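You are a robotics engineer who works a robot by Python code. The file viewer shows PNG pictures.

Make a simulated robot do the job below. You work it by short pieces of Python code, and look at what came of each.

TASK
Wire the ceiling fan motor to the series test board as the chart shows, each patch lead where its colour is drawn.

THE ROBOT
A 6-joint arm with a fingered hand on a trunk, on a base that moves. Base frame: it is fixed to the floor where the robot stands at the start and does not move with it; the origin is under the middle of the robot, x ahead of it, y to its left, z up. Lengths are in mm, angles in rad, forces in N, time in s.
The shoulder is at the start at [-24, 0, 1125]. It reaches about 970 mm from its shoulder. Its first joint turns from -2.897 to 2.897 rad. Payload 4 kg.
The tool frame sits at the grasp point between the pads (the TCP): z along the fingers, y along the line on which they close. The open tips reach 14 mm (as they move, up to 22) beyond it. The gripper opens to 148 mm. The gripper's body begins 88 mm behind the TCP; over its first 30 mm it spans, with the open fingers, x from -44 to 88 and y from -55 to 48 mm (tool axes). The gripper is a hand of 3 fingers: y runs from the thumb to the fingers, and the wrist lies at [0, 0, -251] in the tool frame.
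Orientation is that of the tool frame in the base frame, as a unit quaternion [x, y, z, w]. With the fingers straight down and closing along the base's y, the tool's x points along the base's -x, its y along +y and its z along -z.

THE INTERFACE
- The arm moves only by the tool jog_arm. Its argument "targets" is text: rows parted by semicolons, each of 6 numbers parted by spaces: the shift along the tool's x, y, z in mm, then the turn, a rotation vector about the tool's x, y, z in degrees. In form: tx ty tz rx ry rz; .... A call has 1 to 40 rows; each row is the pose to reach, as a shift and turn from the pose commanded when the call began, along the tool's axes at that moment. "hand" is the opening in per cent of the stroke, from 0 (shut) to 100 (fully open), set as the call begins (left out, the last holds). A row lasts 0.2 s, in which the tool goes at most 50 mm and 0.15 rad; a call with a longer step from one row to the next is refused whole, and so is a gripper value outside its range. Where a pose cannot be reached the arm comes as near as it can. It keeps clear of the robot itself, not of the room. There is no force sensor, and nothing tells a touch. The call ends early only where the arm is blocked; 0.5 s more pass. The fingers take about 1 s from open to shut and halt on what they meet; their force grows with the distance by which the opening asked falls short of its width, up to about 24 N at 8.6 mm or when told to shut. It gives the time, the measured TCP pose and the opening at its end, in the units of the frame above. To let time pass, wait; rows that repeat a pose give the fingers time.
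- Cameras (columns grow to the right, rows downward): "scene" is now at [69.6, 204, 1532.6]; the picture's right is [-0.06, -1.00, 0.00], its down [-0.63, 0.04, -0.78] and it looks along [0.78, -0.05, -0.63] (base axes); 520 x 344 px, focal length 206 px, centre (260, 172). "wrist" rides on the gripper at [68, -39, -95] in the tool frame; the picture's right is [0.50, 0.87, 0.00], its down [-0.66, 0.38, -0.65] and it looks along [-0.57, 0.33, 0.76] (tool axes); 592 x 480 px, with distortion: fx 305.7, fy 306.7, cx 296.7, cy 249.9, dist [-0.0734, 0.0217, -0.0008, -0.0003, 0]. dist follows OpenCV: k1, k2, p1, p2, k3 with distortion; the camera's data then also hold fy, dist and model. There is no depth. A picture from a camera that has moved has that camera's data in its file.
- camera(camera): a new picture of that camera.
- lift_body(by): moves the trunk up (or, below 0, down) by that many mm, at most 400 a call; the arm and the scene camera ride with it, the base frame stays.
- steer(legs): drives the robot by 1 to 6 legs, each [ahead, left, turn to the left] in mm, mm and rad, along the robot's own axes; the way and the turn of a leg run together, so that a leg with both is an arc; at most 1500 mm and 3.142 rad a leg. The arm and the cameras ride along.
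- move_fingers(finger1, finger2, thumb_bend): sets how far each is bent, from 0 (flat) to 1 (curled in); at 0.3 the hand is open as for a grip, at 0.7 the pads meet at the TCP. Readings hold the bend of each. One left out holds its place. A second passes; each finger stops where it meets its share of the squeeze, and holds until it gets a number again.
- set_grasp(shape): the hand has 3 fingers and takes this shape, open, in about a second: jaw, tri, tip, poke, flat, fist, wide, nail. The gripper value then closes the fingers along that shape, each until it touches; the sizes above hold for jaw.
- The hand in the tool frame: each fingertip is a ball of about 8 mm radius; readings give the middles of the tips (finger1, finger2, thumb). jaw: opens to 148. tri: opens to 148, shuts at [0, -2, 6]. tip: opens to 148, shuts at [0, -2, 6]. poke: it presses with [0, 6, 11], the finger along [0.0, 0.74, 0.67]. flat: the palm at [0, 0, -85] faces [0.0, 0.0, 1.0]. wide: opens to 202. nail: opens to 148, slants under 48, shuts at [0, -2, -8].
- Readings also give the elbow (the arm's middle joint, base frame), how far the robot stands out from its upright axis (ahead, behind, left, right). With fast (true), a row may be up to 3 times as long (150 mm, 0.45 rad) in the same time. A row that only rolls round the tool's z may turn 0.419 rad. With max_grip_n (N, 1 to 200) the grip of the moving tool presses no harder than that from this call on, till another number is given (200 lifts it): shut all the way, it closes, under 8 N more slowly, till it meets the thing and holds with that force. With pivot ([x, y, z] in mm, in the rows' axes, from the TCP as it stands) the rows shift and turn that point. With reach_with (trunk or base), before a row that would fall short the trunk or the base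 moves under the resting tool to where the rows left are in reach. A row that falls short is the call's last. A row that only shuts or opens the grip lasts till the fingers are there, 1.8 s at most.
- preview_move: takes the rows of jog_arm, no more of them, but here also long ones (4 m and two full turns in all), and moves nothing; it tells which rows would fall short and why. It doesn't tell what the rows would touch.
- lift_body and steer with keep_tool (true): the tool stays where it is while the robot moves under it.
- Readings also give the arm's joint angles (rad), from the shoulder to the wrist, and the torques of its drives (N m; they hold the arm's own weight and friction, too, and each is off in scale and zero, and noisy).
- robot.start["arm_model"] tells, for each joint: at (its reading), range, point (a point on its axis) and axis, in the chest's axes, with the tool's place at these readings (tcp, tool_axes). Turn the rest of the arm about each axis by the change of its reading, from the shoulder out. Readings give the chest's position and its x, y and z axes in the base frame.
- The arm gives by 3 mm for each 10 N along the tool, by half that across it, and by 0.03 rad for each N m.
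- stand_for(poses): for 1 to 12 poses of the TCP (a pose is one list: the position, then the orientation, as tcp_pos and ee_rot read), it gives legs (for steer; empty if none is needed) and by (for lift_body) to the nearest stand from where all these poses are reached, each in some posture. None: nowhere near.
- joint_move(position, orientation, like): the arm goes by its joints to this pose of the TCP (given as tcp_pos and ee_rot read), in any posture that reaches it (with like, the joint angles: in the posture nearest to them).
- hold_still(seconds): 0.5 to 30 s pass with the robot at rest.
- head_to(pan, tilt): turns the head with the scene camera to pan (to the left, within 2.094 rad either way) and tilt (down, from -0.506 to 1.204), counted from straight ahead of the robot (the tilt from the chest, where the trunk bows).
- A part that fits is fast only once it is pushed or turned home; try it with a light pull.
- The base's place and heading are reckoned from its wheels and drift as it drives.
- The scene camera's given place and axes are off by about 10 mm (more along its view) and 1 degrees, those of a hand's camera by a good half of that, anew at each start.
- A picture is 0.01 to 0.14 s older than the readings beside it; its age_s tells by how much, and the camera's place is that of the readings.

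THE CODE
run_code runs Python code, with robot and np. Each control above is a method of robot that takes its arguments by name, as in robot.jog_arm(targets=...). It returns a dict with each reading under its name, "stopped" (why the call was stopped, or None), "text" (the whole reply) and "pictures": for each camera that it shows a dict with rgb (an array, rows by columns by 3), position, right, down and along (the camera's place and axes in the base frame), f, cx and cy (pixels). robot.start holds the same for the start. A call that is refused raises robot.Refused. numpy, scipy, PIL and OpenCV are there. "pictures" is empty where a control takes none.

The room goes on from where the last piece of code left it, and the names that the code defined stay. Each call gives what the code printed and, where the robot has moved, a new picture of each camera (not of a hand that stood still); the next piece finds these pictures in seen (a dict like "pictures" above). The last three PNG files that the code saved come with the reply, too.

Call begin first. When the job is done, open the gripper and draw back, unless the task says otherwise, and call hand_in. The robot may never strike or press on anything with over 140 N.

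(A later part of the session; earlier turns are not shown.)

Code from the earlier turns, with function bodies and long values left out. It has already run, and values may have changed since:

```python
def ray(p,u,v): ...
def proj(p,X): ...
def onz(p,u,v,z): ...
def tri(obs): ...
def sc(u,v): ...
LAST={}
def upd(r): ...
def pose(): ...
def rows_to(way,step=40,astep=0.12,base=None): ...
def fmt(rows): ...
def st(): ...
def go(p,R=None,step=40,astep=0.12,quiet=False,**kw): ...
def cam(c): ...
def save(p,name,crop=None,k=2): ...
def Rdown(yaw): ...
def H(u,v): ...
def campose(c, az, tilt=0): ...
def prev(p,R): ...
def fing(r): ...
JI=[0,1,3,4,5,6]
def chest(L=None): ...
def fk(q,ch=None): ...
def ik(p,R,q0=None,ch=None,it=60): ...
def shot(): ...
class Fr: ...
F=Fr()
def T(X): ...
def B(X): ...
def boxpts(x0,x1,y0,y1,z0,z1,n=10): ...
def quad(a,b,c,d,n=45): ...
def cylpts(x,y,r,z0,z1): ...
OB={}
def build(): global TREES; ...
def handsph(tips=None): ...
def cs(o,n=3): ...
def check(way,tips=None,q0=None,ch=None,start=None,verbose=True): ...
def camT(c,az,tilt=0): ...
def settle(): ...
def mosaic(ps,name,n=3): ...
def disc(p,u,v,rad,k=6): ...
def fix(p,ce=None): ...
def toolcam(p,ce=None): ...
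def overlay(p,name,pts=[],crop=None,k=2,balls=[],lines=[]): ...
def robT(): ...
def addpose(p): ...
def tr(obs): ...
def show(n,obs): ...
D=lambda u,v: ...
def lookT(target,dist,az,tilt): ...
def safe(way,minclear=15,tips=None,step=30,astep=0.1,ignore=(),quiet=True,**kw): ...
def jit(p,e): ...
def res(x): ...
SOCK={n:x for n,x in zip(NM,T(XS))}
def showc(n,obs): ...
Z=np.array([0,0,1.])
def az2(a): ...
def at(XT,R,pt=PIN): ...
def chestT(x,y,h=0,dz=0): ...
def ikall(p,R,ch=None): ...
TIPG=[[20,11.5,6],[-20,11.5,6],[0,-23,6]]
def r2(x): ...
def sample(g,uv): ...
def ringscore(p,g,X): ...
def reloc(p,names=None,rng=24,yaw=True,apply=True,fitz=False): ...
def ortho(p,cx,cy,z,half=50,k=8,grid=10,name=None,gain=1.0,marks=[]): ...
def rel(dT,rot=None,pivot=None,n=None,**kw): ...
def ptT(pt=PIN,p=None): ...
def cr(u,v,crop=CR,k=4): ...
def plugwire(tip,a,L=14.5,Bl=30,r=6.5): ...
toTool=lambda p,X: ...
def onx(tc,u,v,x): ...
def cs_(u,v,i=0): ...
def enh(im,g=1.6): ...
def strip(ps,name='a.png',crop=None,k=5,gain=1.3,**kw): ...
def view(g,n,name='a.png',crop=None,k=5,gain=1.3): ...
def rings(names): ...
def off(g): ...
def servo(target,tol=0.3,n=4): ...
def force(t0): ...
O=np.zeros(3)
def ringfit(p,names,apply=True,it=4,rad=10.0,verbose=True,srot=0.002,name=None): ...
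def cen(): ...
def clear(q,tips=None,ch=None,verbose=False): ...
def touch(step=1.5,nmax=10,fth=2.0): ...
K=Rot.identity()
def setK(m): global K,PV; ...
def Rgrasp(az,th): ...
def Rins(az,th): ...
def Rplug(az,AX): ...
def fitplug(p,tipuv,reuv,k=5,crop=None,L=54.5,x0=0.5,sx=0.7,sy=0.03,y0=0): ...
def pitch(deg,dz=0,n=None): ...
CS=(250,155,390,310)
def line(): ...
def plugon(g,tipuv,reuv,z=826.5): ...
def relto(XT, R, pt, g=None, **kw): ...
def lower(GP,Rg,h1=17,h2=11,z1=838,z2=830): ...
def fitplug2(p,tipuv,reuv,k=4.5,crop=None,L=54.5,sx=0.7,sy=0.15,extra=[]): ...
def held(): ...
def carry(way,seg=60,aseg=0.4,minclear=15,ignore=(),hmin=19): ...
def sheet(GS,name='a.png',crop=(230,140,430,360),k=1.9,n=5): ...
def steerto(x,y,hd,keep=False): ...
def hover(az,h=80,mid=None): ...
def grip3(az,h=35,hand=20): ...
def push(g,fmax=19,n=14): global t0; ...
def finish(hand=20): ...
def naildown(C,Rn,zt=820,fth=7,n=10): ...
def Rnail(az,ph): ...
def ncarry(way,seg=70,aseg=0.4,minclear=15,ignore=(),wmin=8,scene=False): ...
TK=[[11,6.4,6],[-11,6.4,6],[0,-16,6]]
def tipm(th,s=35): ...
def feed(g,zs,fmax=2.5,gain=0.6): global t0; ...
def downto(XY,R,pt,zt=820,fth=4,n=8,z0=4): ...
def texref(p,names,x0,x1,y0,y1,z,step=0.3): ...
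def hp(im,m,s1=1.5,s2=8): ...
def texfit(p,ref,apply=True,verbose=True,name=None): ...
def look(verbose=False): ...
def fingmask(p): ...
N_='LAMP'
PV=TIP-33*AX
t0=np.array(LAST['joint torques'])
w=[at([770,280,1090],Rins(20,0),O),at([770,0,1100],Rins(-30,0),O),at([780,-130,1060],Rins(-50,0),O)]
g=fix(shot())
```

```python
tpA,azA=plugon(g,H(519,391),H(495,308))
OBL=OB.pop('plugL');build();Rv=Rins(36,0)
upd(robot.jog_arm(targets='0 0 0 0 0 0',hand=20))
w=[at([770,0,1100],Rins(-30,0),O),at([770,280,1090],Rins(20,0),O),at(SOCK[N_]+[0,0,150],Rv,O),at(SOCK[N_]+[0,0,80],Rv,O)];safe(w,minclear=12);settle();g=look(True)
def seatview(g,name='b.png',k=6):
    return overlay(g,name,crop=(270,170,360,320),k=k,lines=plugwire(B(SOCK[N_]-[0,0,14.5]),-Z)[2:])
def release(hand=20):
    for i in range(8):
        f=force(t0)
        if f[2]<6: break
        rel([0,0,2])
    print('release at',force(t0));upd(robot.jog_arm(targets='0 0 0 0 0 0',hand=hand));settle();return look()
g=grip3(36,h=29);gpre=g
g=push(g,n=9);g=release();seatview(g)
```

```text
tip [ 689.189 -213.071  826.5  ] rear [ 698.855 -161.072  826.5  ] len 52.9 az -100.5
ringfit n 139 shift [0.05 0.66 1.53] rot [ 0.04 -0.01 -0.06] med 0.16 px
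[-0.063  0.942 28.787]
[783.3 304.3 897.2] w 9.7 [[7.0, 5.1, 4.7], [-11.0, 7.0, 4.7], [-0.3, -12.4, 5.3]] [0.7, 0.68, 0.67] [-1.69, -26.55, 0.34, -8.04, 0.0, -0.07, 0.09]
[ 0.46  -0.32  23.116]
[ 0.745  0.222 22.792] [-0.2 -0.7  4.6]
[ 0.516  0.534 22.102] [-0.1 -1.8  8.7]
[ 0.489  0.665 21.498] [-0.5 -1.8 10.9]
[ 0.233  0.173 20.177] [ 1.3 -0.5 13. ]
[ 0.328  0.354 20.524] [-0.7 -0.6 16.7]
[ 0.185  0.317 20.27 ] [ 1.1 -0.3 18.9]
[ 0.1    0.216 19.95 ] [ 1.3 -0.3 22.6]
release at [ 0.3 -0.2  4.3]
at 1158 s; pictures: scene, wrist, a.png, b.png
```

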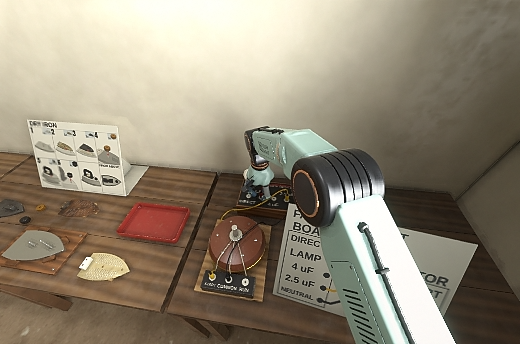

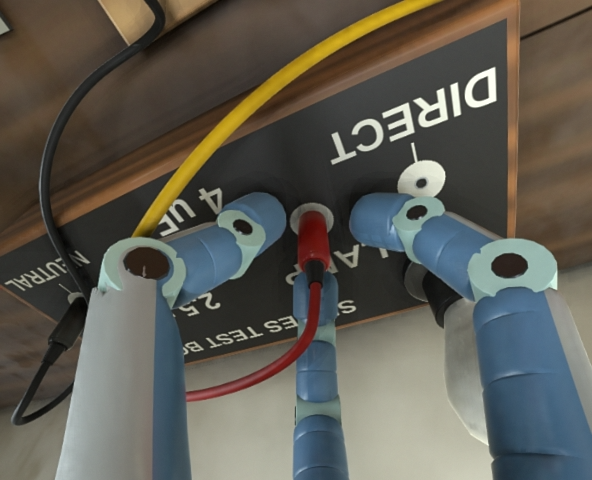

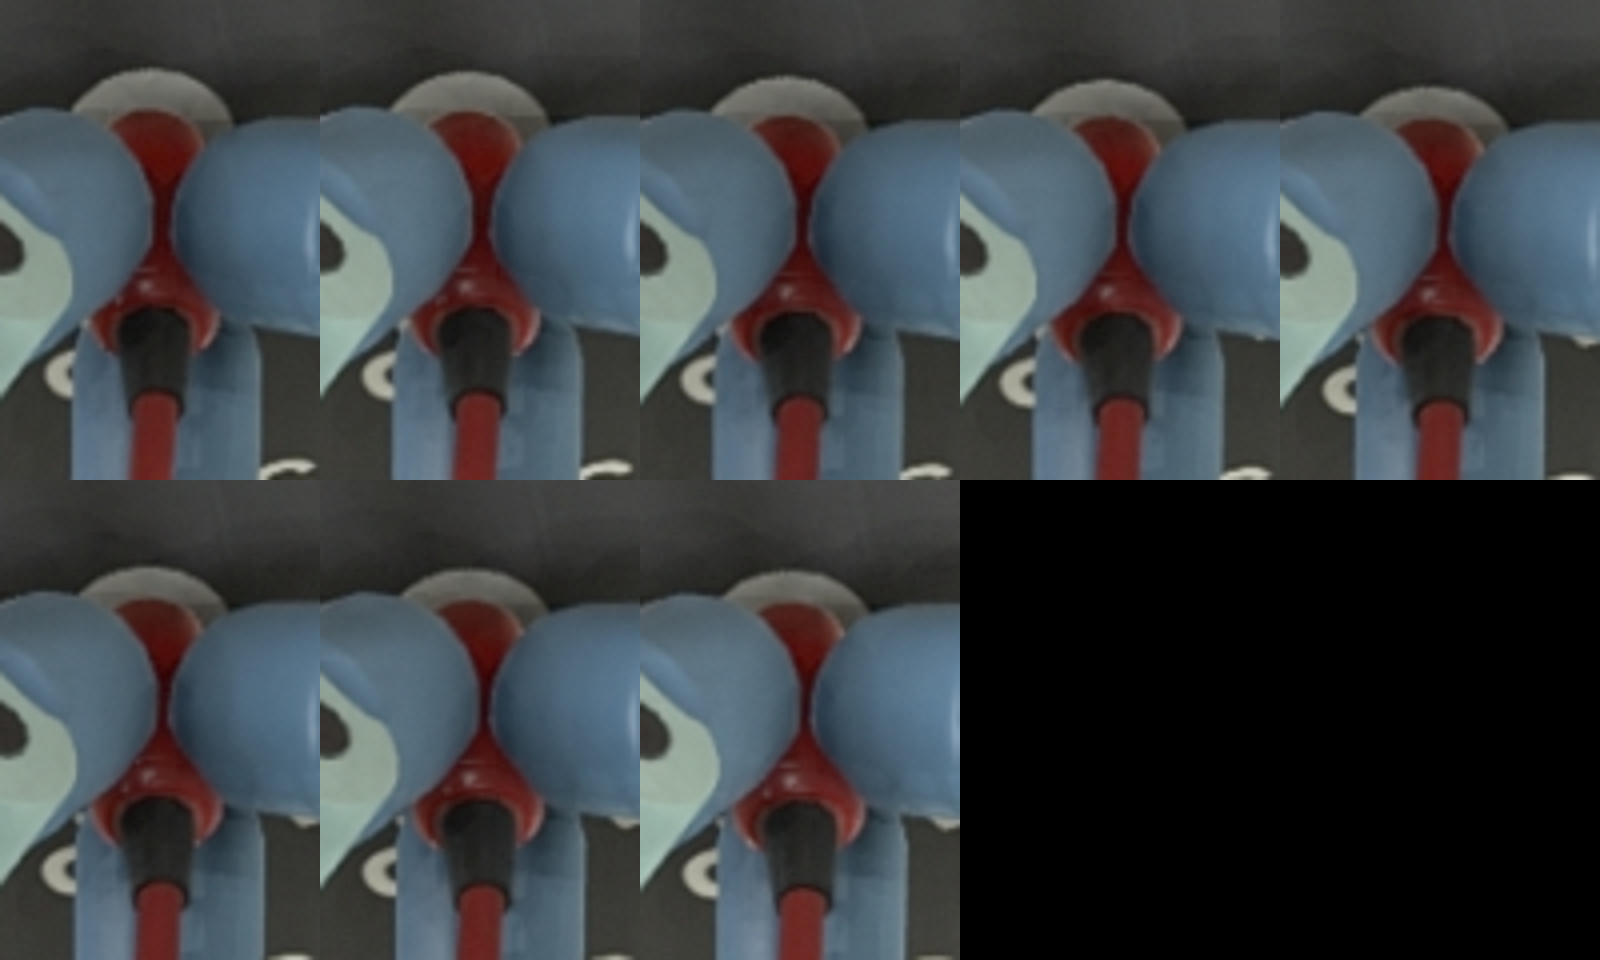

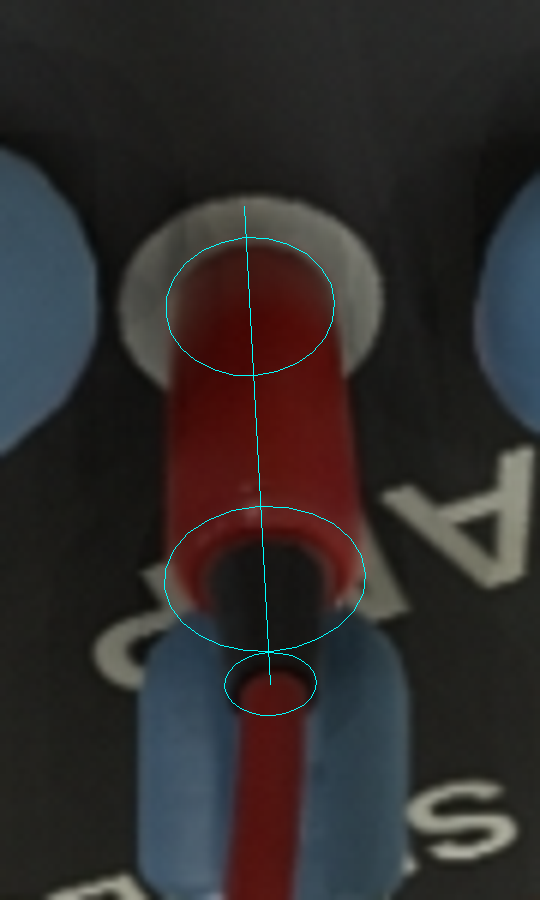

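```python
rel([0,0,45]);settle();rel([0,0,100]);settle();OB['plugL']=OBL;build();F.t[2]=0
GP=tpA-27*az2(azA)
for base in ((216,3,0),(224,-190,0)):
    ch=chestT(*base);print(base)
    for m in (0,1):
        setK(m);tk=K.inv().apply(TK)
        tk=[tk[np.argmax(tk@np.array(d))] for d in ([.87,.5,0],[-.87,.5,0],[0,-1,0])]
        for th in (42,):
            p,R=at(GP,Rgrasp(azA,th),PV)
            for q in [q for q in ikall(p,R,ch) if q[5]>0]: print('  pick',m,th,q[JI].round(2),cs([x for x in clear(q,tk,ch) if x[1:]!=('fing','table')],4))
setK(0)
OB['plugC']=np.vstack([cylpts(472,354,7,870,912),cylpts(473,354,4,912,960)]);build()
for base in ((20,180,0),(20,80,0),(-60,150,0),(-60,50,0)):
    ch=chestT(*base);print(base)
    for azi in (-45,-30,-15,0):
        tp_,a_=tipm(45);p,R=at(SOCK['RUN']-[0,0,6],Rins(azi,45),tp_)
        for q in [q for q in ikall(p,R,ch) if q[5]>0][:1]: print('  ins',azi,q[JI].round(2),cs(clear(q,TK,ch),4))
```

```text
(216, 3, 0)
  pick 0 42 [-0.    0.88  1.62 -1.02  1.03 -0.59] arm-chart:21 fing-chart:38 hand-chart:40 hand-table:51
  pick 1 42 [-0.    0.88  1.62 -1.02  1.03 -2.69] arm-chart:21 fing-chart:38 hand-table:51 hand-chart:75
(224, -190, 0)
  pick 0 42 [-0.34  0.93  1.5  -0.79  1.23 -0.5 ] arm-chart:19 fing-chart:38 hand-chart:40 hand-table:51
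  pick 1 42 [-0.34  0.93  1.5  -0.79  1.23 -2.6 ] arm-chart:19 fing-chart:38 hand-table:51 hand-chart:75
(20, 180, 0)
  ins -45 [-0.64  0.6   2.07 -1.39  0.87  2.64] fing-plugC:-8 fing-motor:7 hand-plugC:23 hand-plugS:26
  ins -30 [-0.6   0.54  2.22 -1.74  0.77  2.74] fing-plugC:-8 fing-motor:7 hand-plugC:35 hand-plugS:44
  ins -15 [-0.52  0.49  2.35 -2.17  0.72  2.87] fing-plugC:-5 fing-motor:7 fing-plugS:47 hand-plugC:47
  ins 0 [-0.4   0.46  2.44 -2.64  0.7   2.99] fing-plugC:5 fing-motor:7 fing-plugS:51 fing-table:57
(20, 80, 0)
  ins -45 [-0.8   0.7   1.83 -1.18  0.99  2.51] fing-plugC:-8 fing-motor:7 hand-plugC:23 hand-plugS:26
  ins -30 [-0.78  0.63  2.   -1.46  0.85  2.57] fing-plugC:-8 fing-motor:7 hand-plugC:35 hand-plugS:44
  ins -15 [-0.74  0.57  2.16 -1.82  0.74  2.67] fing-plugC:-5 fing-motor:7 fing-plugS:47 hand-plugC:47
  ins 0 [-0.65  0.53  2.28 -2.25  0.67  2.81] fing-plugC:5 fing-motor:7 fing-plugS:51 fing-table:57
(-60, 150, 0)
  ins -45 [-0.59  0.71  1.76 -1.28  0.89  2.39] fing-plugC:-8 fing-motor:7 hand-plugC:23 hand-plugS:26
  ins -30 [-0.56  0.64  1.94 -1.59  0.74  2.48] fing-plugC:-8 fing-motor:7 hand-plugC:35 hand-plugS:44
  ins -15 [-0.49  0.58  2.07 -2.    0.62  2.62] fing-plugC:-5 fing-motor:7 fing-plugS:47 hand-plugC:47
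  ins 0 [-0.39  0.55  2.16 -2.5   0.54  2.82] fing-plugC:5 fing-motor:7 fing-plugS:51 fing-table:57
(-60, 50, 0)
  ins -45 [-0.74  0.84  1.5  -1.1   1.03  2.28] fing-plugC:-8 fing-motor:7 hand-plugC:23 hand-plugS:26
  ins -30 [-0.72  0.75  1.71 -1.35  0.84  2.32] fing-plugC:-8 fing-motor:7 hand-plugC:35 hand-plugS:44
  ins -15 [-0.67  0.67  1.88 -1.67  0.68  2.41] fing-plugC:-5 fing-motor:7 fing-plugS:47 hand-plugC:47
  ins 0 [-0.6   0.62  2.   -2.1   0.55  2.57] fing-plugC:5 fing-motor:7 fing-plugS:51 fing-table:57
at 1162 s; pictures: scene, wrist
```

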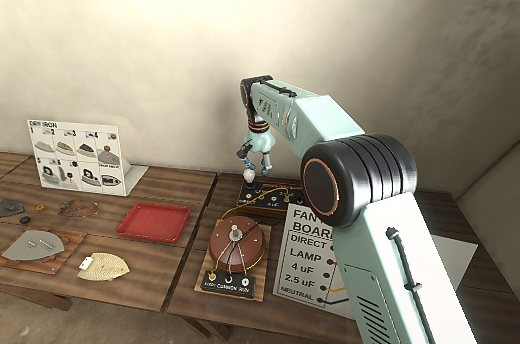

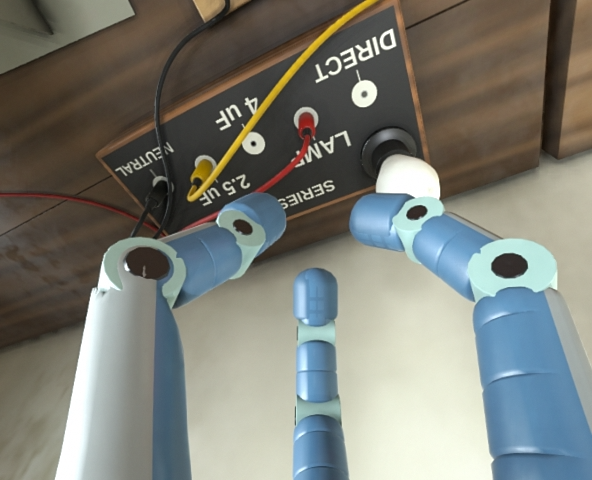

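```python
for base in ((20,330,0),(20,430,0),(-40,380,0)):
    ch=chestT(*base);print(base)
    for azi in (25,40,55):
        tp_,a_=tipm(45);p,R=at(SOCK['RUN']-[0,0,6],Rins(azi,45),tp_)
        for q in [q for q in ikall(p,R,ch) if q[5]>0][:1]: print('  ins',azi,q[JI].round(2),cs(clear(q,TK,ch),4))
    for a in (-20,0):
        p,R=at(SOCK['RUN']+[0,0,26],Rins(a,0),O)
        for q in [q for q in ikall(p,R,ch) if q[5]>0][:1]: print('  vert',a,q[JI].round(2),cs(clear(q,TIPG,ch),4))
w=[at([770,100,1110],Rins(50,0),PV),at([750,-130,1040],Rgrasp(azA,80),PV),at([715,-175,930],Rgrasp(azA,55),PV),at([GP[0]+3,GP[1]+2,868],Rgrasp(azA,45),PV)]
check(w+[at(GP,Rgrasp(azA,43),PV)]);safe(w,minclear=15);settle();g=fix(shot());print(ptT(PV,g));ortho(g,GP[0],GP[1],826.5,half=50,k=9,name='b.png',gain=1.5)
```

```text
(20, 330, 0)
  ins 25 [ 0.32  0.46  2.41  2.25  0.72 -2.95] fing-motor:7 fing-plugC:21 fing-table:57 fing-chart:64
  ins 40 [ 0.4   0.5   2.29  1.81  0.75 -2.81] fing-motor:7 fing-plugC:27 fing-table:57 fing-chart:60
  ins 55 [ 0.44  0.56  2.14  1.44  0.84 -2.69] fing-motor:7 fing-plugC:31 fing-table:57 fing-chart:59
  vert -20 [0.05 0.49 1.9  0.01 0.62 0.29] fing-motor:-3 fing-plugC:22 hand-plugC:25 fing-chart:55
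  vert 0 [ 0.05  0.49  1.9   0.01  0.62 -0.06] fing-motor:1 fing-plugC:9 hand-plugC:25 fing-plugS:49
(20, 430, 0)
  ins 25 [ 0.58  0.52  2.27  1.89  0.75 -2.79] fing-motor:7 fing-plugC:21 fing-table:57 fing-chart:64
  ins 40 [ 0.63  0.57  2.12  1.51  0.83 -2.67] fing-motor:7 fing-plugC:27 fing-table:57 fing-chart:60
  ins 55 [ 0.64  0.64  1.95  1.2   0.95 -2.59] fing-motor:7 fing-plugC:31 fing-table:57 fing-chart:59
  vert -20 [0.26 0.52 1.85 0.06 0.65 0.05] fing-motor:-3 fing-plugC:22 hand-plugC:25 fing-chart:55
  vert 0 [ 0.26  0.52  1.85  0.06  0.65 -0.3 ] fing-motor:1 fing-plugC:9 hand-plugC:25 fing-plugS:49
(-40, 380, 0)
  ins 25 [ 0.39  0.54  2.18  2.    0.66 -2.72] fing-motor:7 fing-plugC:21 fing-table:57 fing-chart:64
  ins 40 [ 0.45  0.6   2.04  1.59  0.75 -2.57] fing-motor:7 fing-plugC:27 fing-table:57 fing-chart:60
  ins 55 [ 0.48  0.66  1.87  1.27  0.89 -2.48] fing-motor:7 fing-plugC:31 fing-table:57 fing-chart:59
  vert -20 [0.14 0.61 1.65 0.03 0.75 0.19] fing-motor:-3 fing-plugC:22 hand-plugC:25 fing-chart:55
  vert 0 [ 0.14  0.61  1.65  0.03  0.75 -0.16] fing-motor:1 fing-plugC:9 hand-plugC:25 fing-plugS:49
ikerr 0.0 q [-0.01  0.86  1.65 -1.02  1.01 -0.59] fing-table:-1 arm-chart:23 fing-chart:38 hand-chart:40
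[ 698.466 -188.48   867.765]
at 1169 s; pictures: scene, wrist, b.png
```

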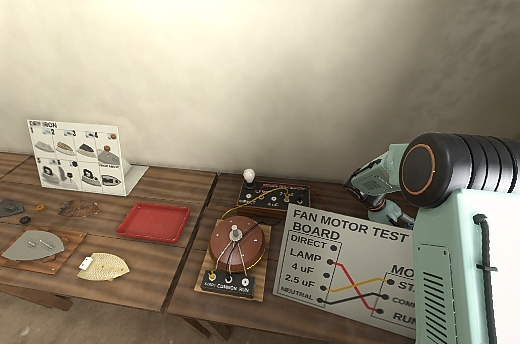

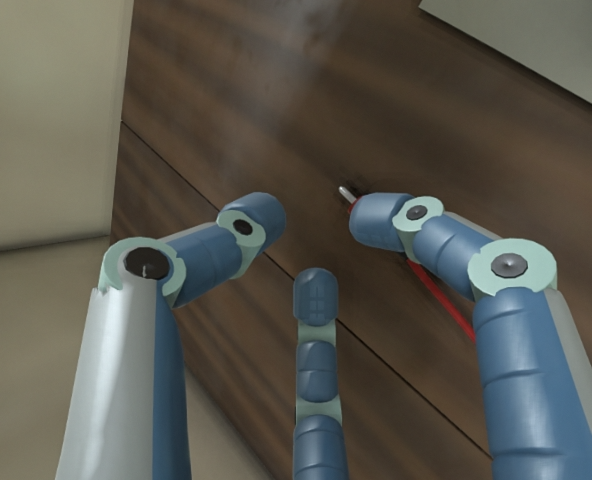

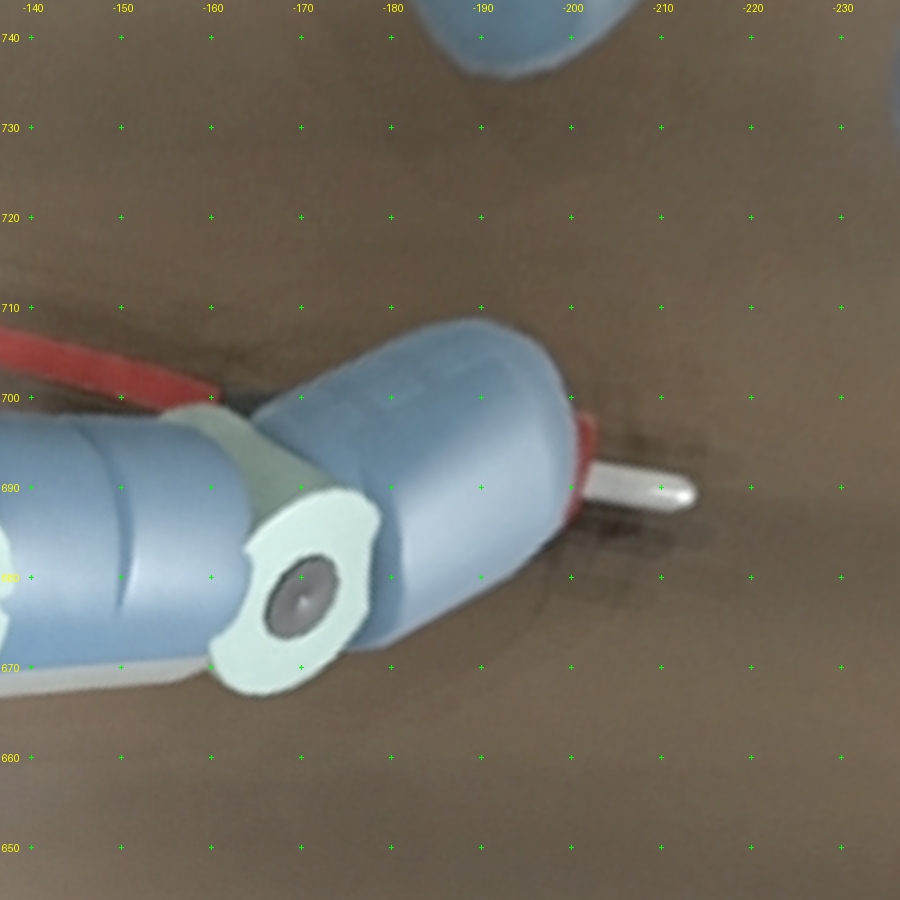

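```python
import inspect
print(tpA,azA,CS)
g1=lower(tpA-26.7*az2(259.5),Rgrasp(259.5,43))
upd(robot.jog_arm(targets='0 0 0 0 0 0',max_grip_n=20));upd(robot.move_fingers(finger1=0.8,finger2=0.8));line();g2=fix(shot());print(held())
strip([g1,g2],k=4.5)
```

```text
[ 689.189 -213.071  826.5  ] -100.53047481209225 (250, 155, 390, 310)
[ 694.115 -187.651  831.772]
[ 693.3 -185.8  829.7] [-0.1 -0.  -0.1] df 0.0
[ 694.  -184.7  828.1] [ 0.5 -0.2 -0.1] df 0.0
[ 692.8 -185.3  825.8] [-0.2  0.2 -0. ] df 0.0
[ 693.7 -185.6  827.1] [-0.  -0.1  0. ] df 0.0
[ 692.7 -185.4  825.1] [ 0.  -0.4  0.2] df 1.9
[ 694.9 -186.5  824. ] [-0.2 -0.3  2.4] df 1.9
[ 694.9 -186.5  824. ] w 14.8 [[13.3, 6.7, 5.5], [-14.0, 6.4, 5.7], [-0.4, -15.8, 5.5]] [0.66, 0.66, 0.66] [-0.33, -21.26, 0.2, -3.77, -0.31, 0.12, 0.12]
[ 695.025 -187.763  824.179]
[ 693.1 -185.5  821.9] w 7.8 [[12.1, 4.1, 4.3], [-11.7, 4.2, 4.0], [-0.4, -15.8, 5.5]] [0.69, 0.69, 0.66] [-0.05, -22.59, 0.26, -4.3, -0.4, 0.69, 0.08]
23.802100747623093
at 1177 s; pictures: scene, wrist, a.png
```

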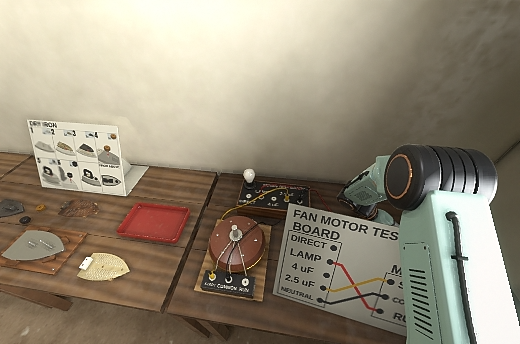

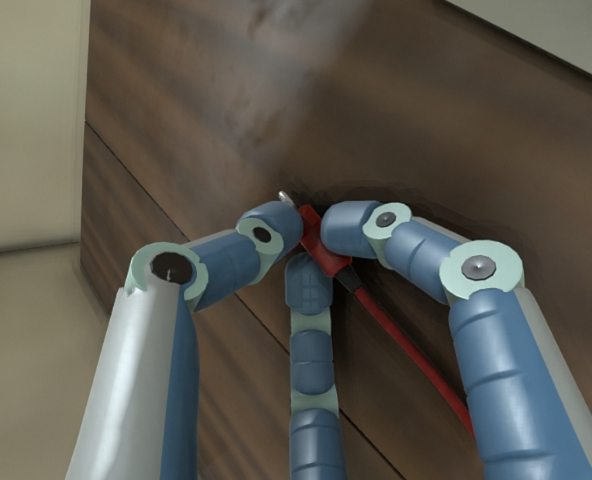

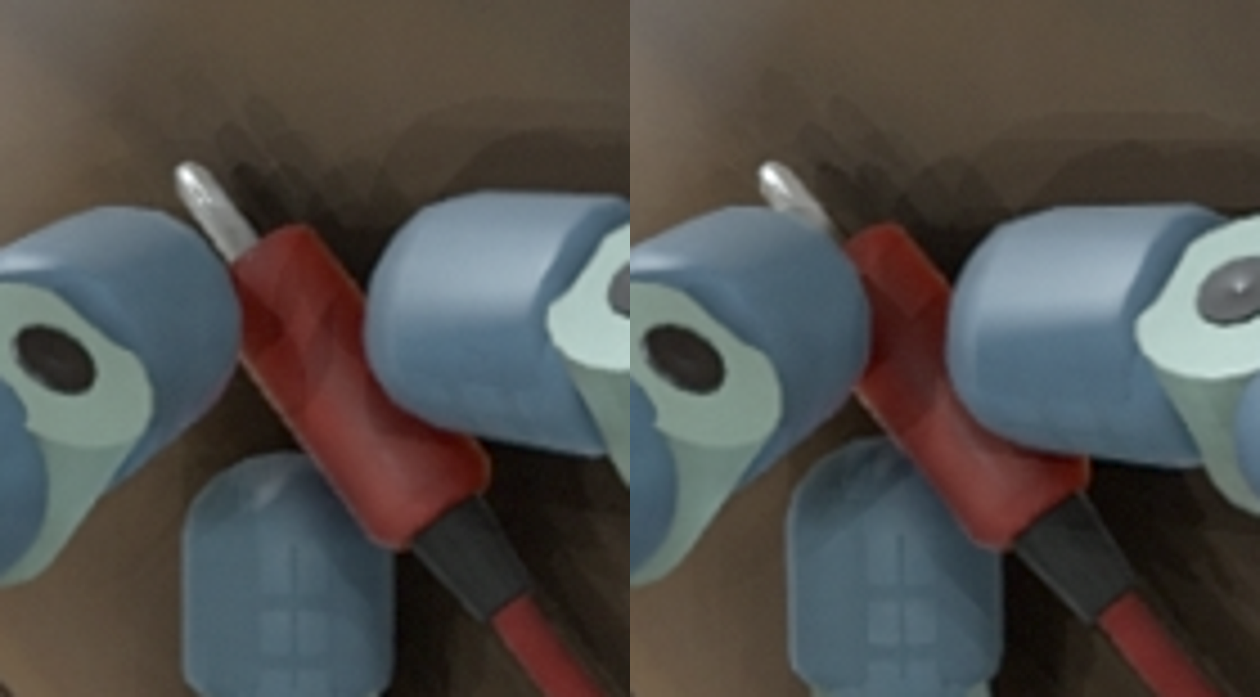

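```python
rel([1,3,20],n=3);settle();line();g3=fix(shot());print(held());strip([g2,g3],k=4.5)
```

```text
[ 695.7 -183.5  844.3] w 7.8 [[12.1, 4.1, 4.3], [-11.7, 4.2, 4.0], [-0.4, -15.8, 5.5]] [0.69, 0.69, 0.66] [-0.07, -21.79, 0.26, -4.67, -0.44, 0.7, 0.08]
23.802100747623093
at 1179 s; pictures: scene, wrist, a.png
```

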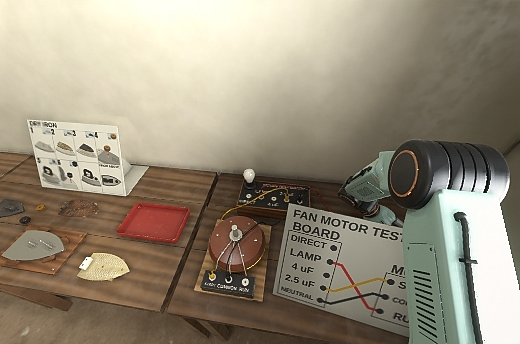

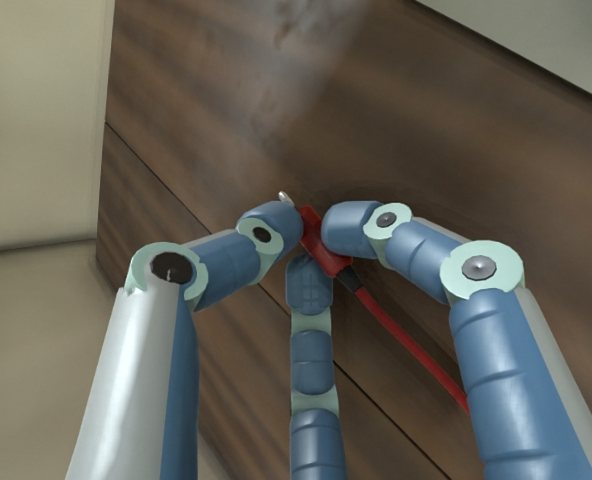

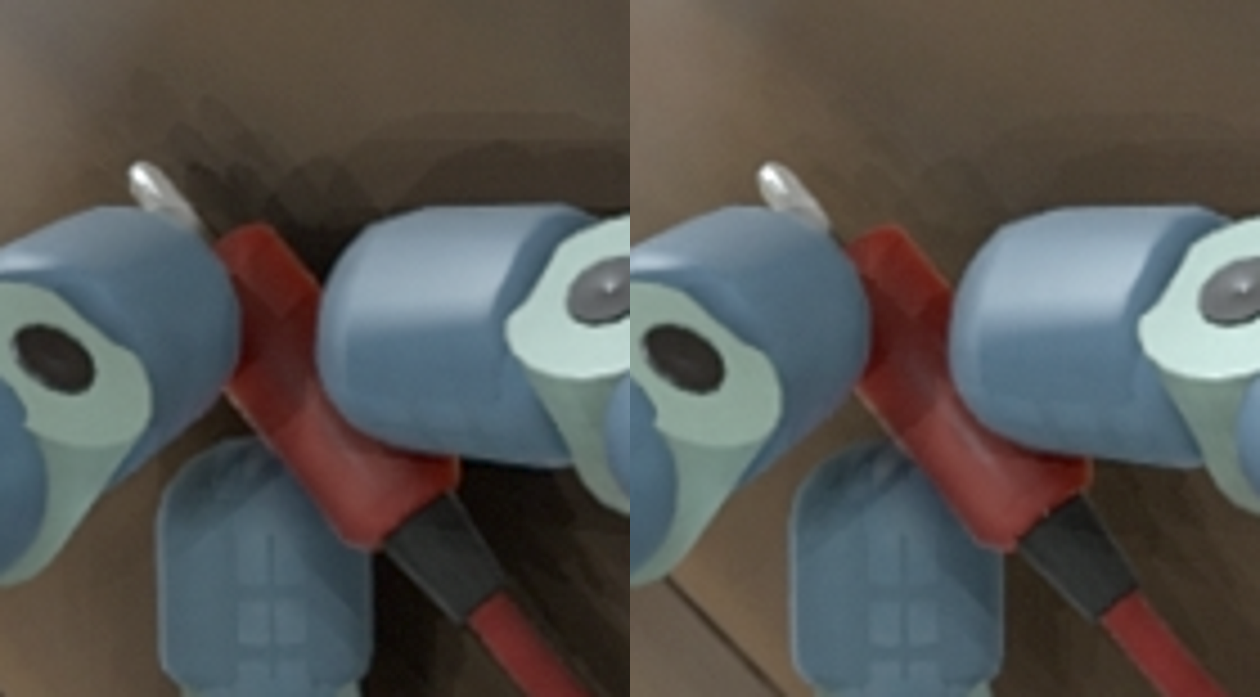

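```python
TIP,AX=fitplug2(g3,(138,165),(484,608));PV=TIP-33*AX
print(ptT(TIP,g3),F.R.inv().apply(g3['R'].apply(AX)),robT(),LAST['joint angles'],LAST.get('chest'))
print(LAST.keys())
```

```text
tip [  2.768 -18.764  29.26 ] axis [ 0.075 -0.712  0.699] theta 45.5 skew 4.3 res [ 0.   0.  -0.  -0.  -0.1  0.5] dist [12. 12. 15.] pinch 34.0 from tip
[ 688.267 -212.479  848.546] [-0.259 -0.965  0.044] (array([213.937,   1.678]), np.float64(-0.9227727344444965)) [-0.012, 0.824, 0.0, 1.656, -1.0, 1.023, -0.62] None
dict_keys(['stopped', 'clock', 'tcp_pos', 'ee_rot', 'grip_width', 'shape', 'bend', 'fingertips', 'joint angles', 'joint torques', 'elbow', 'trunk travel left (down, up)', 'robot x, y, heading', 'stands out', 'chest position', 'chest axes', 'head pan, tilt', 'arm_model', "joints allow a turn about the tool's z of", 'taken'])
at 1179 s; pictures: none, as the robot has not moved
```

```python
print(LAST['chest position'],LAST['trunk travel left (down, up)'])
W=[at([715,-160,920],Rgrasp(259.5,50),PV),at([730,-100,1000],Rgrasp(259.5,85),PV),at([740,-40,1080],Rins(79.5,25),PV),at([740,20,1150],Rins(65,45),PV),at([745,120,1230],Rins(50,45),PV)]
for i in range(1,len(W)+1): check(W[:i])
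```

```text
[159.4, 53.4, 1126.8] [-273.0, 44.0]
ikerr 0.0 q [-0.01  0.67  1.63 -0.82  1.04 -0.84] arm-chart:53 hand-chart:57 fing-table:59 fing-chart:76
ikerr 0.0 q [ 0.15  0.44  1.58 -0.08  0.99 -1.5 ] hand-chart:46 arm-chart:53 fing-table:59 fing-chart:76
ikerr 0.0 q [ 0.28  0.39  1.5   0.51  1.22 -1.89] hand-chart:46 arm-chart:53 fing-table:59 fing-chart:76
ikerr 0.0 q [ 0.32  0.23  1.7   0.92  1.17 -1.88] hand-chart:46 arm-chart:53 fing-table:59 fing-chart:76
ikerr 0.0 q [ 0.05  0.02  1.76  0.83  0.89 -1.36] hand-chart:46 arm-chart:53 fing-table:59 fing-chart:76
at 1179 s; pictures: none, as the robot has not moved
```

```python
GS=carry(W[:3]);sheet(GS);line()
```

```text
ikerr 0.0 q [ 0.28  0.39  1.5   0.51  1.22 -1.89] hand-chart:46 arm-chart:53 fing-table:59 fing-chart:76
[ 695. -201.  885.] 23.8 | [ 706. -192.  917.] 23.8 | [ 713. -159.  948.] 23.8 | [ 726. -123.  979.] 23.8 | [ 728.  -88. 1014.] 23.8 | [ 736.  -51. 1050.] 23.8 | 
[ 741.   -40.5 1080.6] w 7.8 [[12.1, 4.1, 4.3], [-11.7, 4.2, 4.0], [-0.4, -15.8, 5.5]] [0.69, 0.69, 0.66] [0.81, -18.52, 0.28, -6.97, 0.46, 0.19, 0.09]
at 1187 s; pictures: scene, wrist, a.png
```

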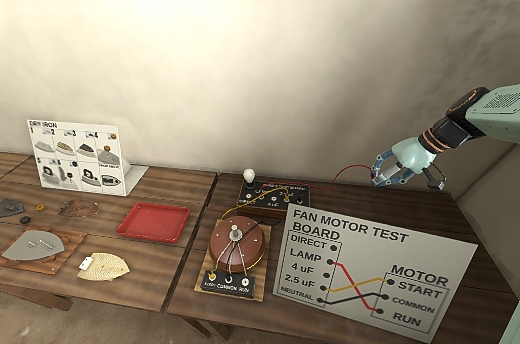

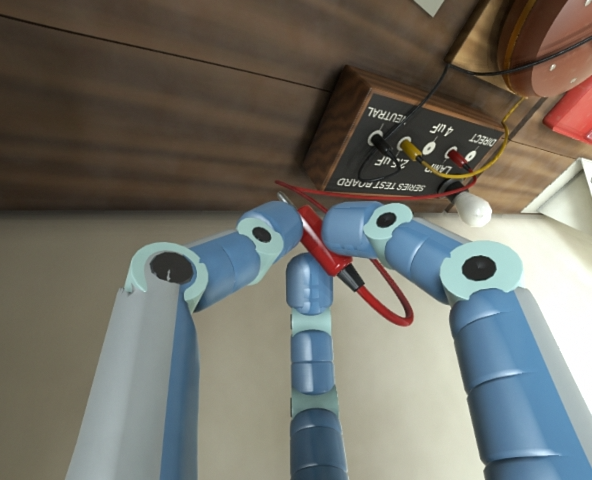

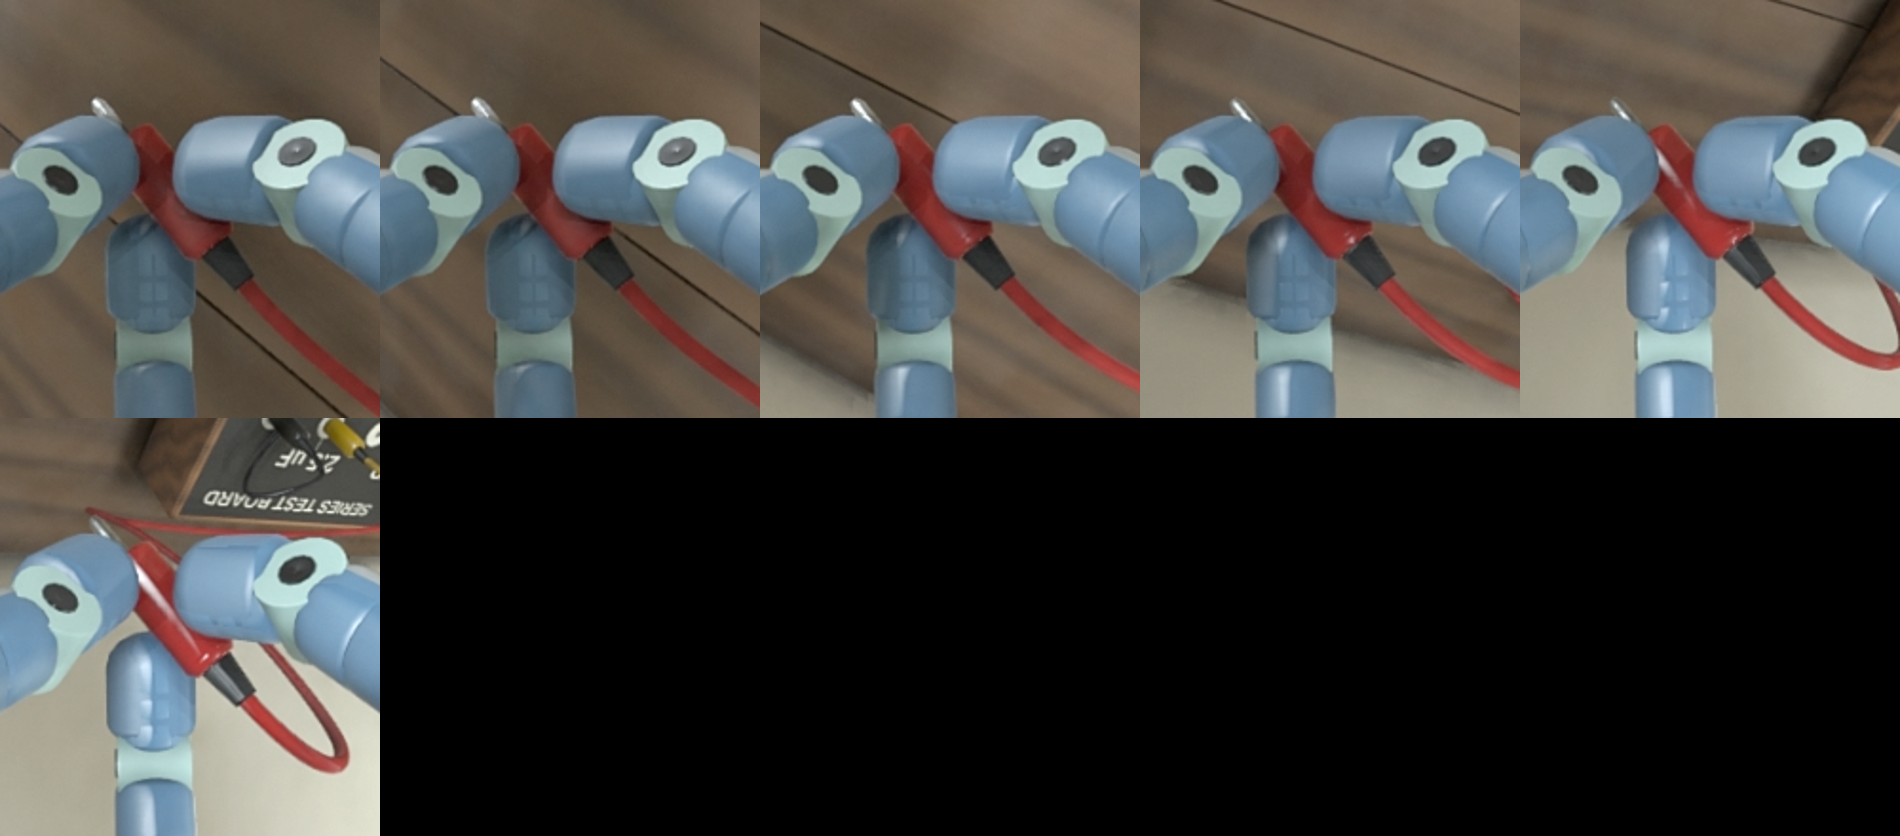

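```python
W=[at([730,-10,1170],Rins(68,45),PV),at([700,30,1260],Rins(55,45),PV)]
GS=carry(W);sheet(GS);line()
s=cam('scene');save(s,'b.png',crop=(180,60,460,320),k=4) if False else overlay(s,'b.png',crop=(180,60,460,320),k=4);None
```

```text
ikerr 0.0 q [ 0.32 -0.03  1.74  0.87  1.2  -1.57] hand-chart:92 fing-chart:115 fing-backwall:173 hand-backwall:186
[ 731.  -31. 1092.] 23.8 | [ 727.  -11. 1136.] 23.8 | [ 713.   14. 1181.] 23.8 | [ 697.   30. 1228.] 23.8 | 
[ 698.8   29.6 1260.7] w 7.8 [[12.1, 4.1, 4.3], [-11.7, 4.2, 4.0], [-0.4, -15.8, 5.5]] [0.69, 0.69, 0.66] [-0.25, -11.39, 0.26, -7.91, 0.8, 0.04, 0.13]
at 1192 s; pictures: scene, wrist, a.png, b.png
```

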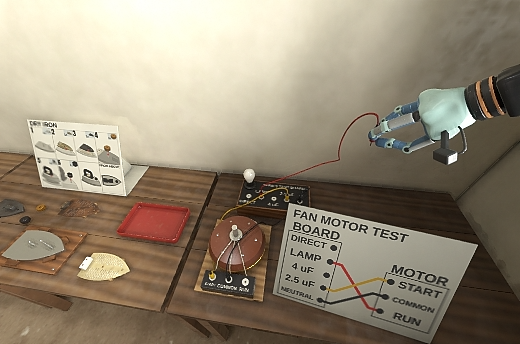

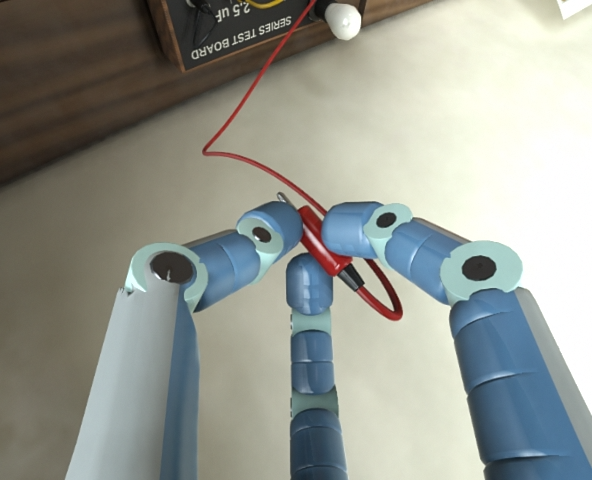

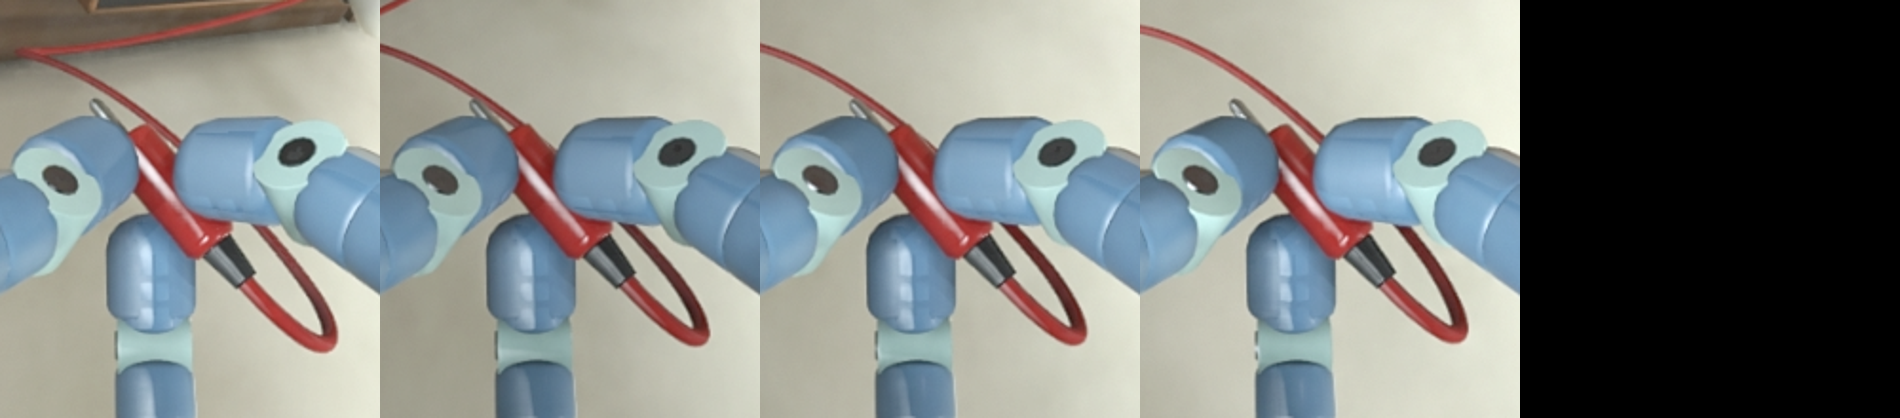

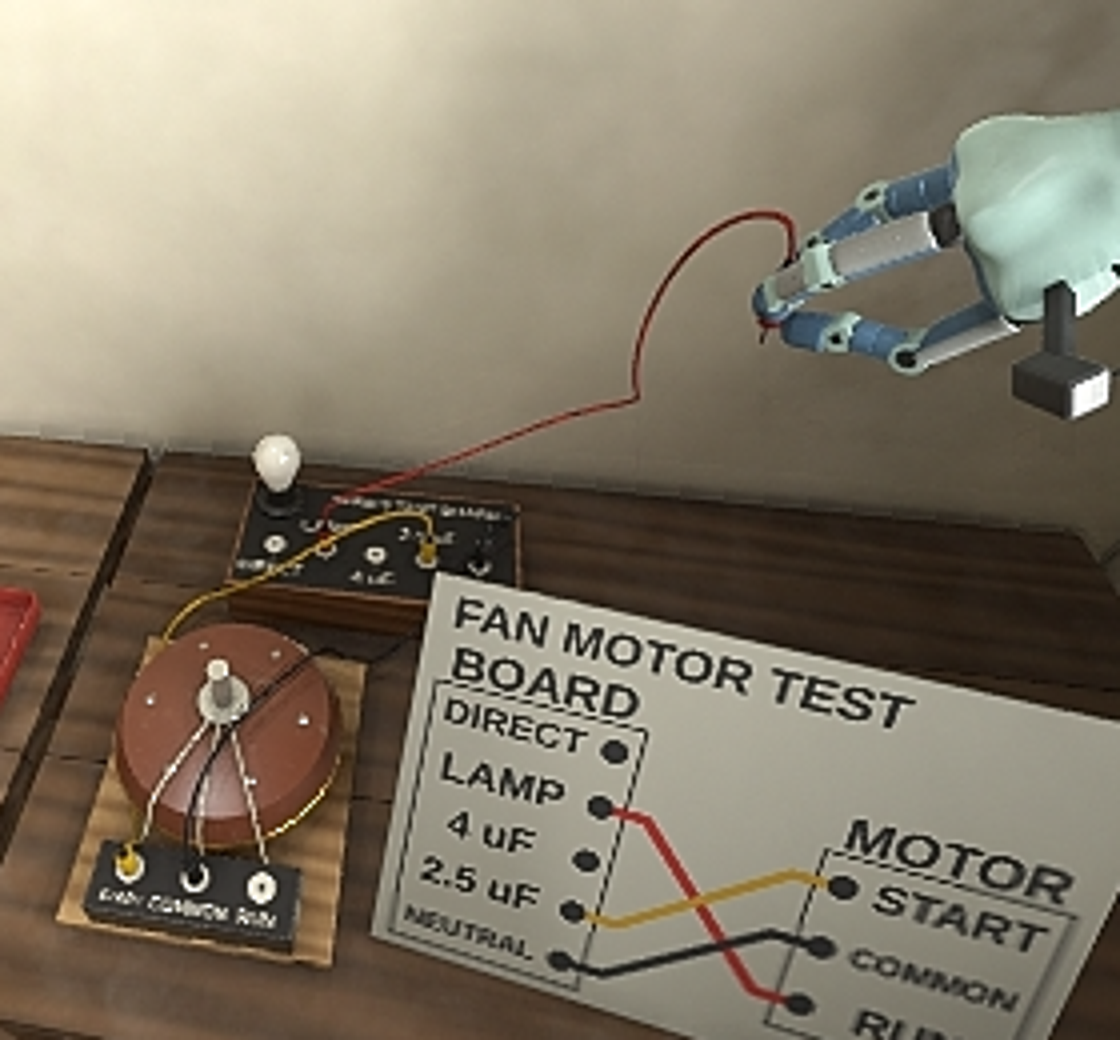

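```python
N_='RUN'
tips=np.array(LAST['fingertips'])
for stand in [(20,430),(-40,380),(-40,300),(20,350),(-60,430)]:
    ch=chestT(*stand,0)
    for az in (30,40,50,60):
        R=Rplug(az,AX);p=B(SOCK['RUN']+[0,0,-6])-R.apply(TIP)
        qs=[q for q in ikall(p,R,ch) if q[5]>0]
        if not qs: print(stand,az,'none');continue
        q=min(qs,key=lambda q:abs(q[6]+2)+abs(q[4]-1.2))
        Rv=Rins(0,0);pv=B(SOCK['RUN']+[0,0,30])-Rv.apply(O);qv,ev=ik(pv,Rv,q,ch,it=60)
        print(stand,az,q[JI].round(2),cs(clear(q,tips,ch),4),'| vert',qv[JI].round(2),round(ev,1))
print(robot.start['arm_model'])
```

```text
(20, 430) 30 [ 0.58  0.54  2.26  1.88  0.77 -2.9 ] fing-motor:6 fing-plugC:21 fing-table:55 fing-plugS:64 | vert [ 0.26  0.51  1.85  0.06  0.65 -0.3 ] 0.0
(20, 430) 40 [ 0.61  0.57  2.16  1.62  0.81 -2.82] fing-motor:5 fing-plugC:26 fing-table:55 fing-chart:63 | vert [ 0.26  0.51  1.85  0.06  0.65 -0.3 ] 0.0
(20, 430) 50 [ 0.63  0.61  2.06  1.39  0.88 -2.75] fing-motor:5 fing-plugC:30 fing-table:55 fing-chart:63 | vert [ 0.26  0.51  1.85  0.06  0.65 -0.3 ] 0.0
(20, 430) 60 [ 0.64  0.65  1.94  1.2   0.97 -2.71] fing-motor:5 fing-plugC:32 fing-chart:54 fing-table:55 | vert [ 0.26  0.51  1.85  0.06  0.65 -0.3 ] 0.0
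(-40, 380) 30 [ 0.4   0.56  2.16  2.    0.67 -2.83] fing-motor:6 fing-plugC:21 fing-table:55 fing-plugS:64 | vert [ 0.14  0.61  1.65  0.03  0.75 -0.16] 0.0
(-40, 380) 40 [ 0.44  0.59  2.07  1.71  0.73 -2.73] fing-motor:5 fing-plugC:26 fing-table:55 fing-chart:63 | vert [ 0.14  0.61  1.65  0.03  0.75 -0.16] 0.0
(-40, 380) 50 [ 0.47  0.63  1.97  1.47  0.81 -2.65] fing-motor:5 fing-plugC:30 fing-table:55 fing-chart:63 | vert [ 0.14  0.61  1.65  0.03  0.75 -0.16] 0.0
(-40, 380) 60 [ 0.48  0.68  1.85  1.27  0.91 -2.6 ] fing-motor:5 fing-plugC:32 fing-chart:54 fing-table:55 | vert [ 0.14  0.61  1.65  0.03  0.75 -0.16] 0.0
(-40, 300) 30 [ 0.2   0.52  2.24  2.28  0.63 -2.96] fing-motor:6 fing-plugC:21 fing-table:55 fing-plugS:64 | vert [-0.01  0.59  1.67 -0.    0.74  0.01] 0.0
(-40, 300) 40 [ 0.26  0.55  2.17  1.96  0.67 -2.84] fing-motor:5 fing-plugC:26 fing-table:55 fing-chart:63 | vert [-0.01  0.59  1.67 -0.    0.74  0.01] 0.0
(-40, 300) 50 [ 0.3   0.58  2.08  1.68  0.73 -2.73] fing-motor:5 fing-plugC:30 fing-table:55 fing-chart:63 | vert [-0.01  0.59  1.67 -0.    0.74  0.01] 0.0
(-40, 300) 60 [ 0.33  0.62  1.97  1.43  0.81 -2.65] fing-motor:5 fing-plugC:32 fing-chart:54 fing-table:55 | vert [-0.01  0.59  1.67 -0.    0.74  0.01] 0.0
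(20, 350) 30 none
(20, 350) 40 [ 0.43  0.52  2.3   1.87  0.76 -2.94] fing-motor:5 fing-plugC:26 fing-table:55 fing-chart:63 | vert [ 0.09  0.48  1.9   0.02  0.63 -0.11] 0.0
(20, 350) 50 [ 0.47  0.55  2.2   1.61  0.81 -2.85] fing-motor:5 fing-plugC:30 fing-table:55 fing-chart:63 | vert [ 0.09  0.48  1.9   0.02  0.63 -0.11] 0.0
(20, 350) 60 [ 0.48  0.59  2.09  1.38  0.87 -2.78] fing-motor:5 fing-plugC:32 fing-chart:54 fing-table:55 | vert [ 0.09  0.48  1.9   0.02  0.63 -0.11] 0.0
(-60, 430) 30 [ 0.48  0.61  2.03  1.81  0.68 -2.69] fing-motor:6 fing-plugC:21 fing-table:55 fing-plugS:64 | vert [ 0.22  0.67  1.53  0.04  0.82 -0.25] 0.0
(-60, 430) 40 [ 0.52  0.65  1.93  1.55  0.77 -2.6 ] fing-motor:5 fing-plugC:26 fing-table:55 fing-chart:63 | vert [ 0.22  0.67  1.53  0.04  0.82 -0.25] 0.0
(-60, 430) 50 [ 0.54  0.7   1.81  1.34  0.87 -2.54] fing-motor:5 fing-plugC:30 fing-table:55 fing-chart:63 | vert [ 0.22  0.67  1.53  0.04  0.82 -0.25] 0.0
(-60, 430) 60 [ 0.55  0.75  1.69  1.16  0.98 -2.51] fing-motor:5 fing-plugC:32 fing-chart:54 fing-table:55 | vert [ 0.22  0.67  1.53  0.04  0.82 -0.25] 0.0
{'at': [-0.00436, -0.1391, 0.0, 1.96454, -0.0007, 1.18333, -1.56608], 'range': [[-2.86234, 2.86234], [-1.46608, 2.05949], [0.0, 0.0], [0.03491, 2.56563], [-2.86234, 2.86234], [-2.00713, 2.00713], [-3.00197, 3.00197]], 'point': [[30.0, 0.0, -167.5], [30.0, 0.0, 0.0], [14.4, -0.1, 111.2], [15.8, -0.1, 376.1], [132.4, 0.4, 385.0], [359.8, 1.4, 325.8], [369.1, 1.4, 256.4]], 'axis': [[0.0, 0.0, -1.0], [-0.0043, 1.0, 0.0], [0.0, 0.0, 0.0], [-0.0043, 1.0, 0.0], [0.9677, 0.0042, -0.2519], [-0.0045, 1.0, -0.0007], [0.1324, -0.0001, -0.9912]], 'slides': [False, False, False, False, False, False, False], 'tcp': [393.0, 1.4, 77.3], 'tool_axes': [[-0.9912, 0.0, -0.1324], [0.0001, 1.0, -0.0001], [0.1324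, -0.0001, -0.9912]]}
at 1192 s; pictures: none, as the robot has not moved
```

```python
Rp=Rplug(50,AX)
W=[at([640,130,1270],Rp,PV)]
e,o,q=check(W)
for st_,tp_ in [((100,150),(526,278,1270)),((65,217),(526,278,1270)),((30,285),(526,278,1270)),((-5,352),(526,278,1270)),((-40,420),(526,278,1270)),((-40,420),(490,300,1100)),((-40,420),(472,304,950))]:
    ch=chestT(*st_,0);q,e=ik(*at(tp_,Rp,PV),q,ch,it=60);print(st_,q[JI].round(2),round(e,1),cs(clear(q,tips,ch),3))
GS=carry(W);line()
```

```text
ikerr 0.0 q [ 0.01 -0.31  2.01  0.76  0.86 -1.3 ] fing-chart:170 hand-chart:209 fing-backwall:241 hand-backwall:282
(100, 150) [ 0.02 -0.29  1.99  0.77  0.85 -1.31] 0.0 fing-chart:208 hand-chart:269 fing-motor:294
(65, 217) [ 0.23 -0.17  1.88  0.85  1.   -1.49] 0.0 fing-chart:208 hand-chart:269 fing-motor:294
(30, 285) [ 0.38 -0.03  1.73  0.88  1.13 -1.59] 0.0 fing-chart:208 hand-chart:269 fing-motor:294
(-5, 352) [ 0.5   0.13  1.52  0.88  1.24 -1.64] 0.0 fing-chart:208 hand-chart:269 fing-motor:294
(-40, 420) [ 0.58  0.32  1.26  0.88  1.36 -1.63] 0.0 fing-chart:208 hand-chart:269 fing-motor:294
(-40, 420) [ 0.56  0.33  1.76  1.04  1.04 -2.06] 0.0 fing-plugC:133 fing-chart:133 fing-motor:155
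(-40, 420) [ 0.55  0.55  1.91  1.29  0.89 -2.48] 0.0 fing-plugC:33 fing-motor:50 fing-chart:81
ikerr 0.0 q [ 0.01 -0.31  2.01  0.76  0.86 -1.3 ] fing-chart:170 hand-chart:209 fing-backwall:241 hand-backwall:282
[ 670.   82. 1234.] 23.8 | [ 640.  130. 1236.] 23.8 | 
[ 639.6  129.7 1268.7] w 7.8 [[12.1, 4.1, 4.3], [-11.7, 4.2, 4.0], [-0.4, -15.8, 5.5]] [0.69, 0.69, 0.66] [0.21, -6.18, 0.18, -8.33, 0.65, -0.28, 0.07]
at 1194 s; pictures: scene, wrist
```

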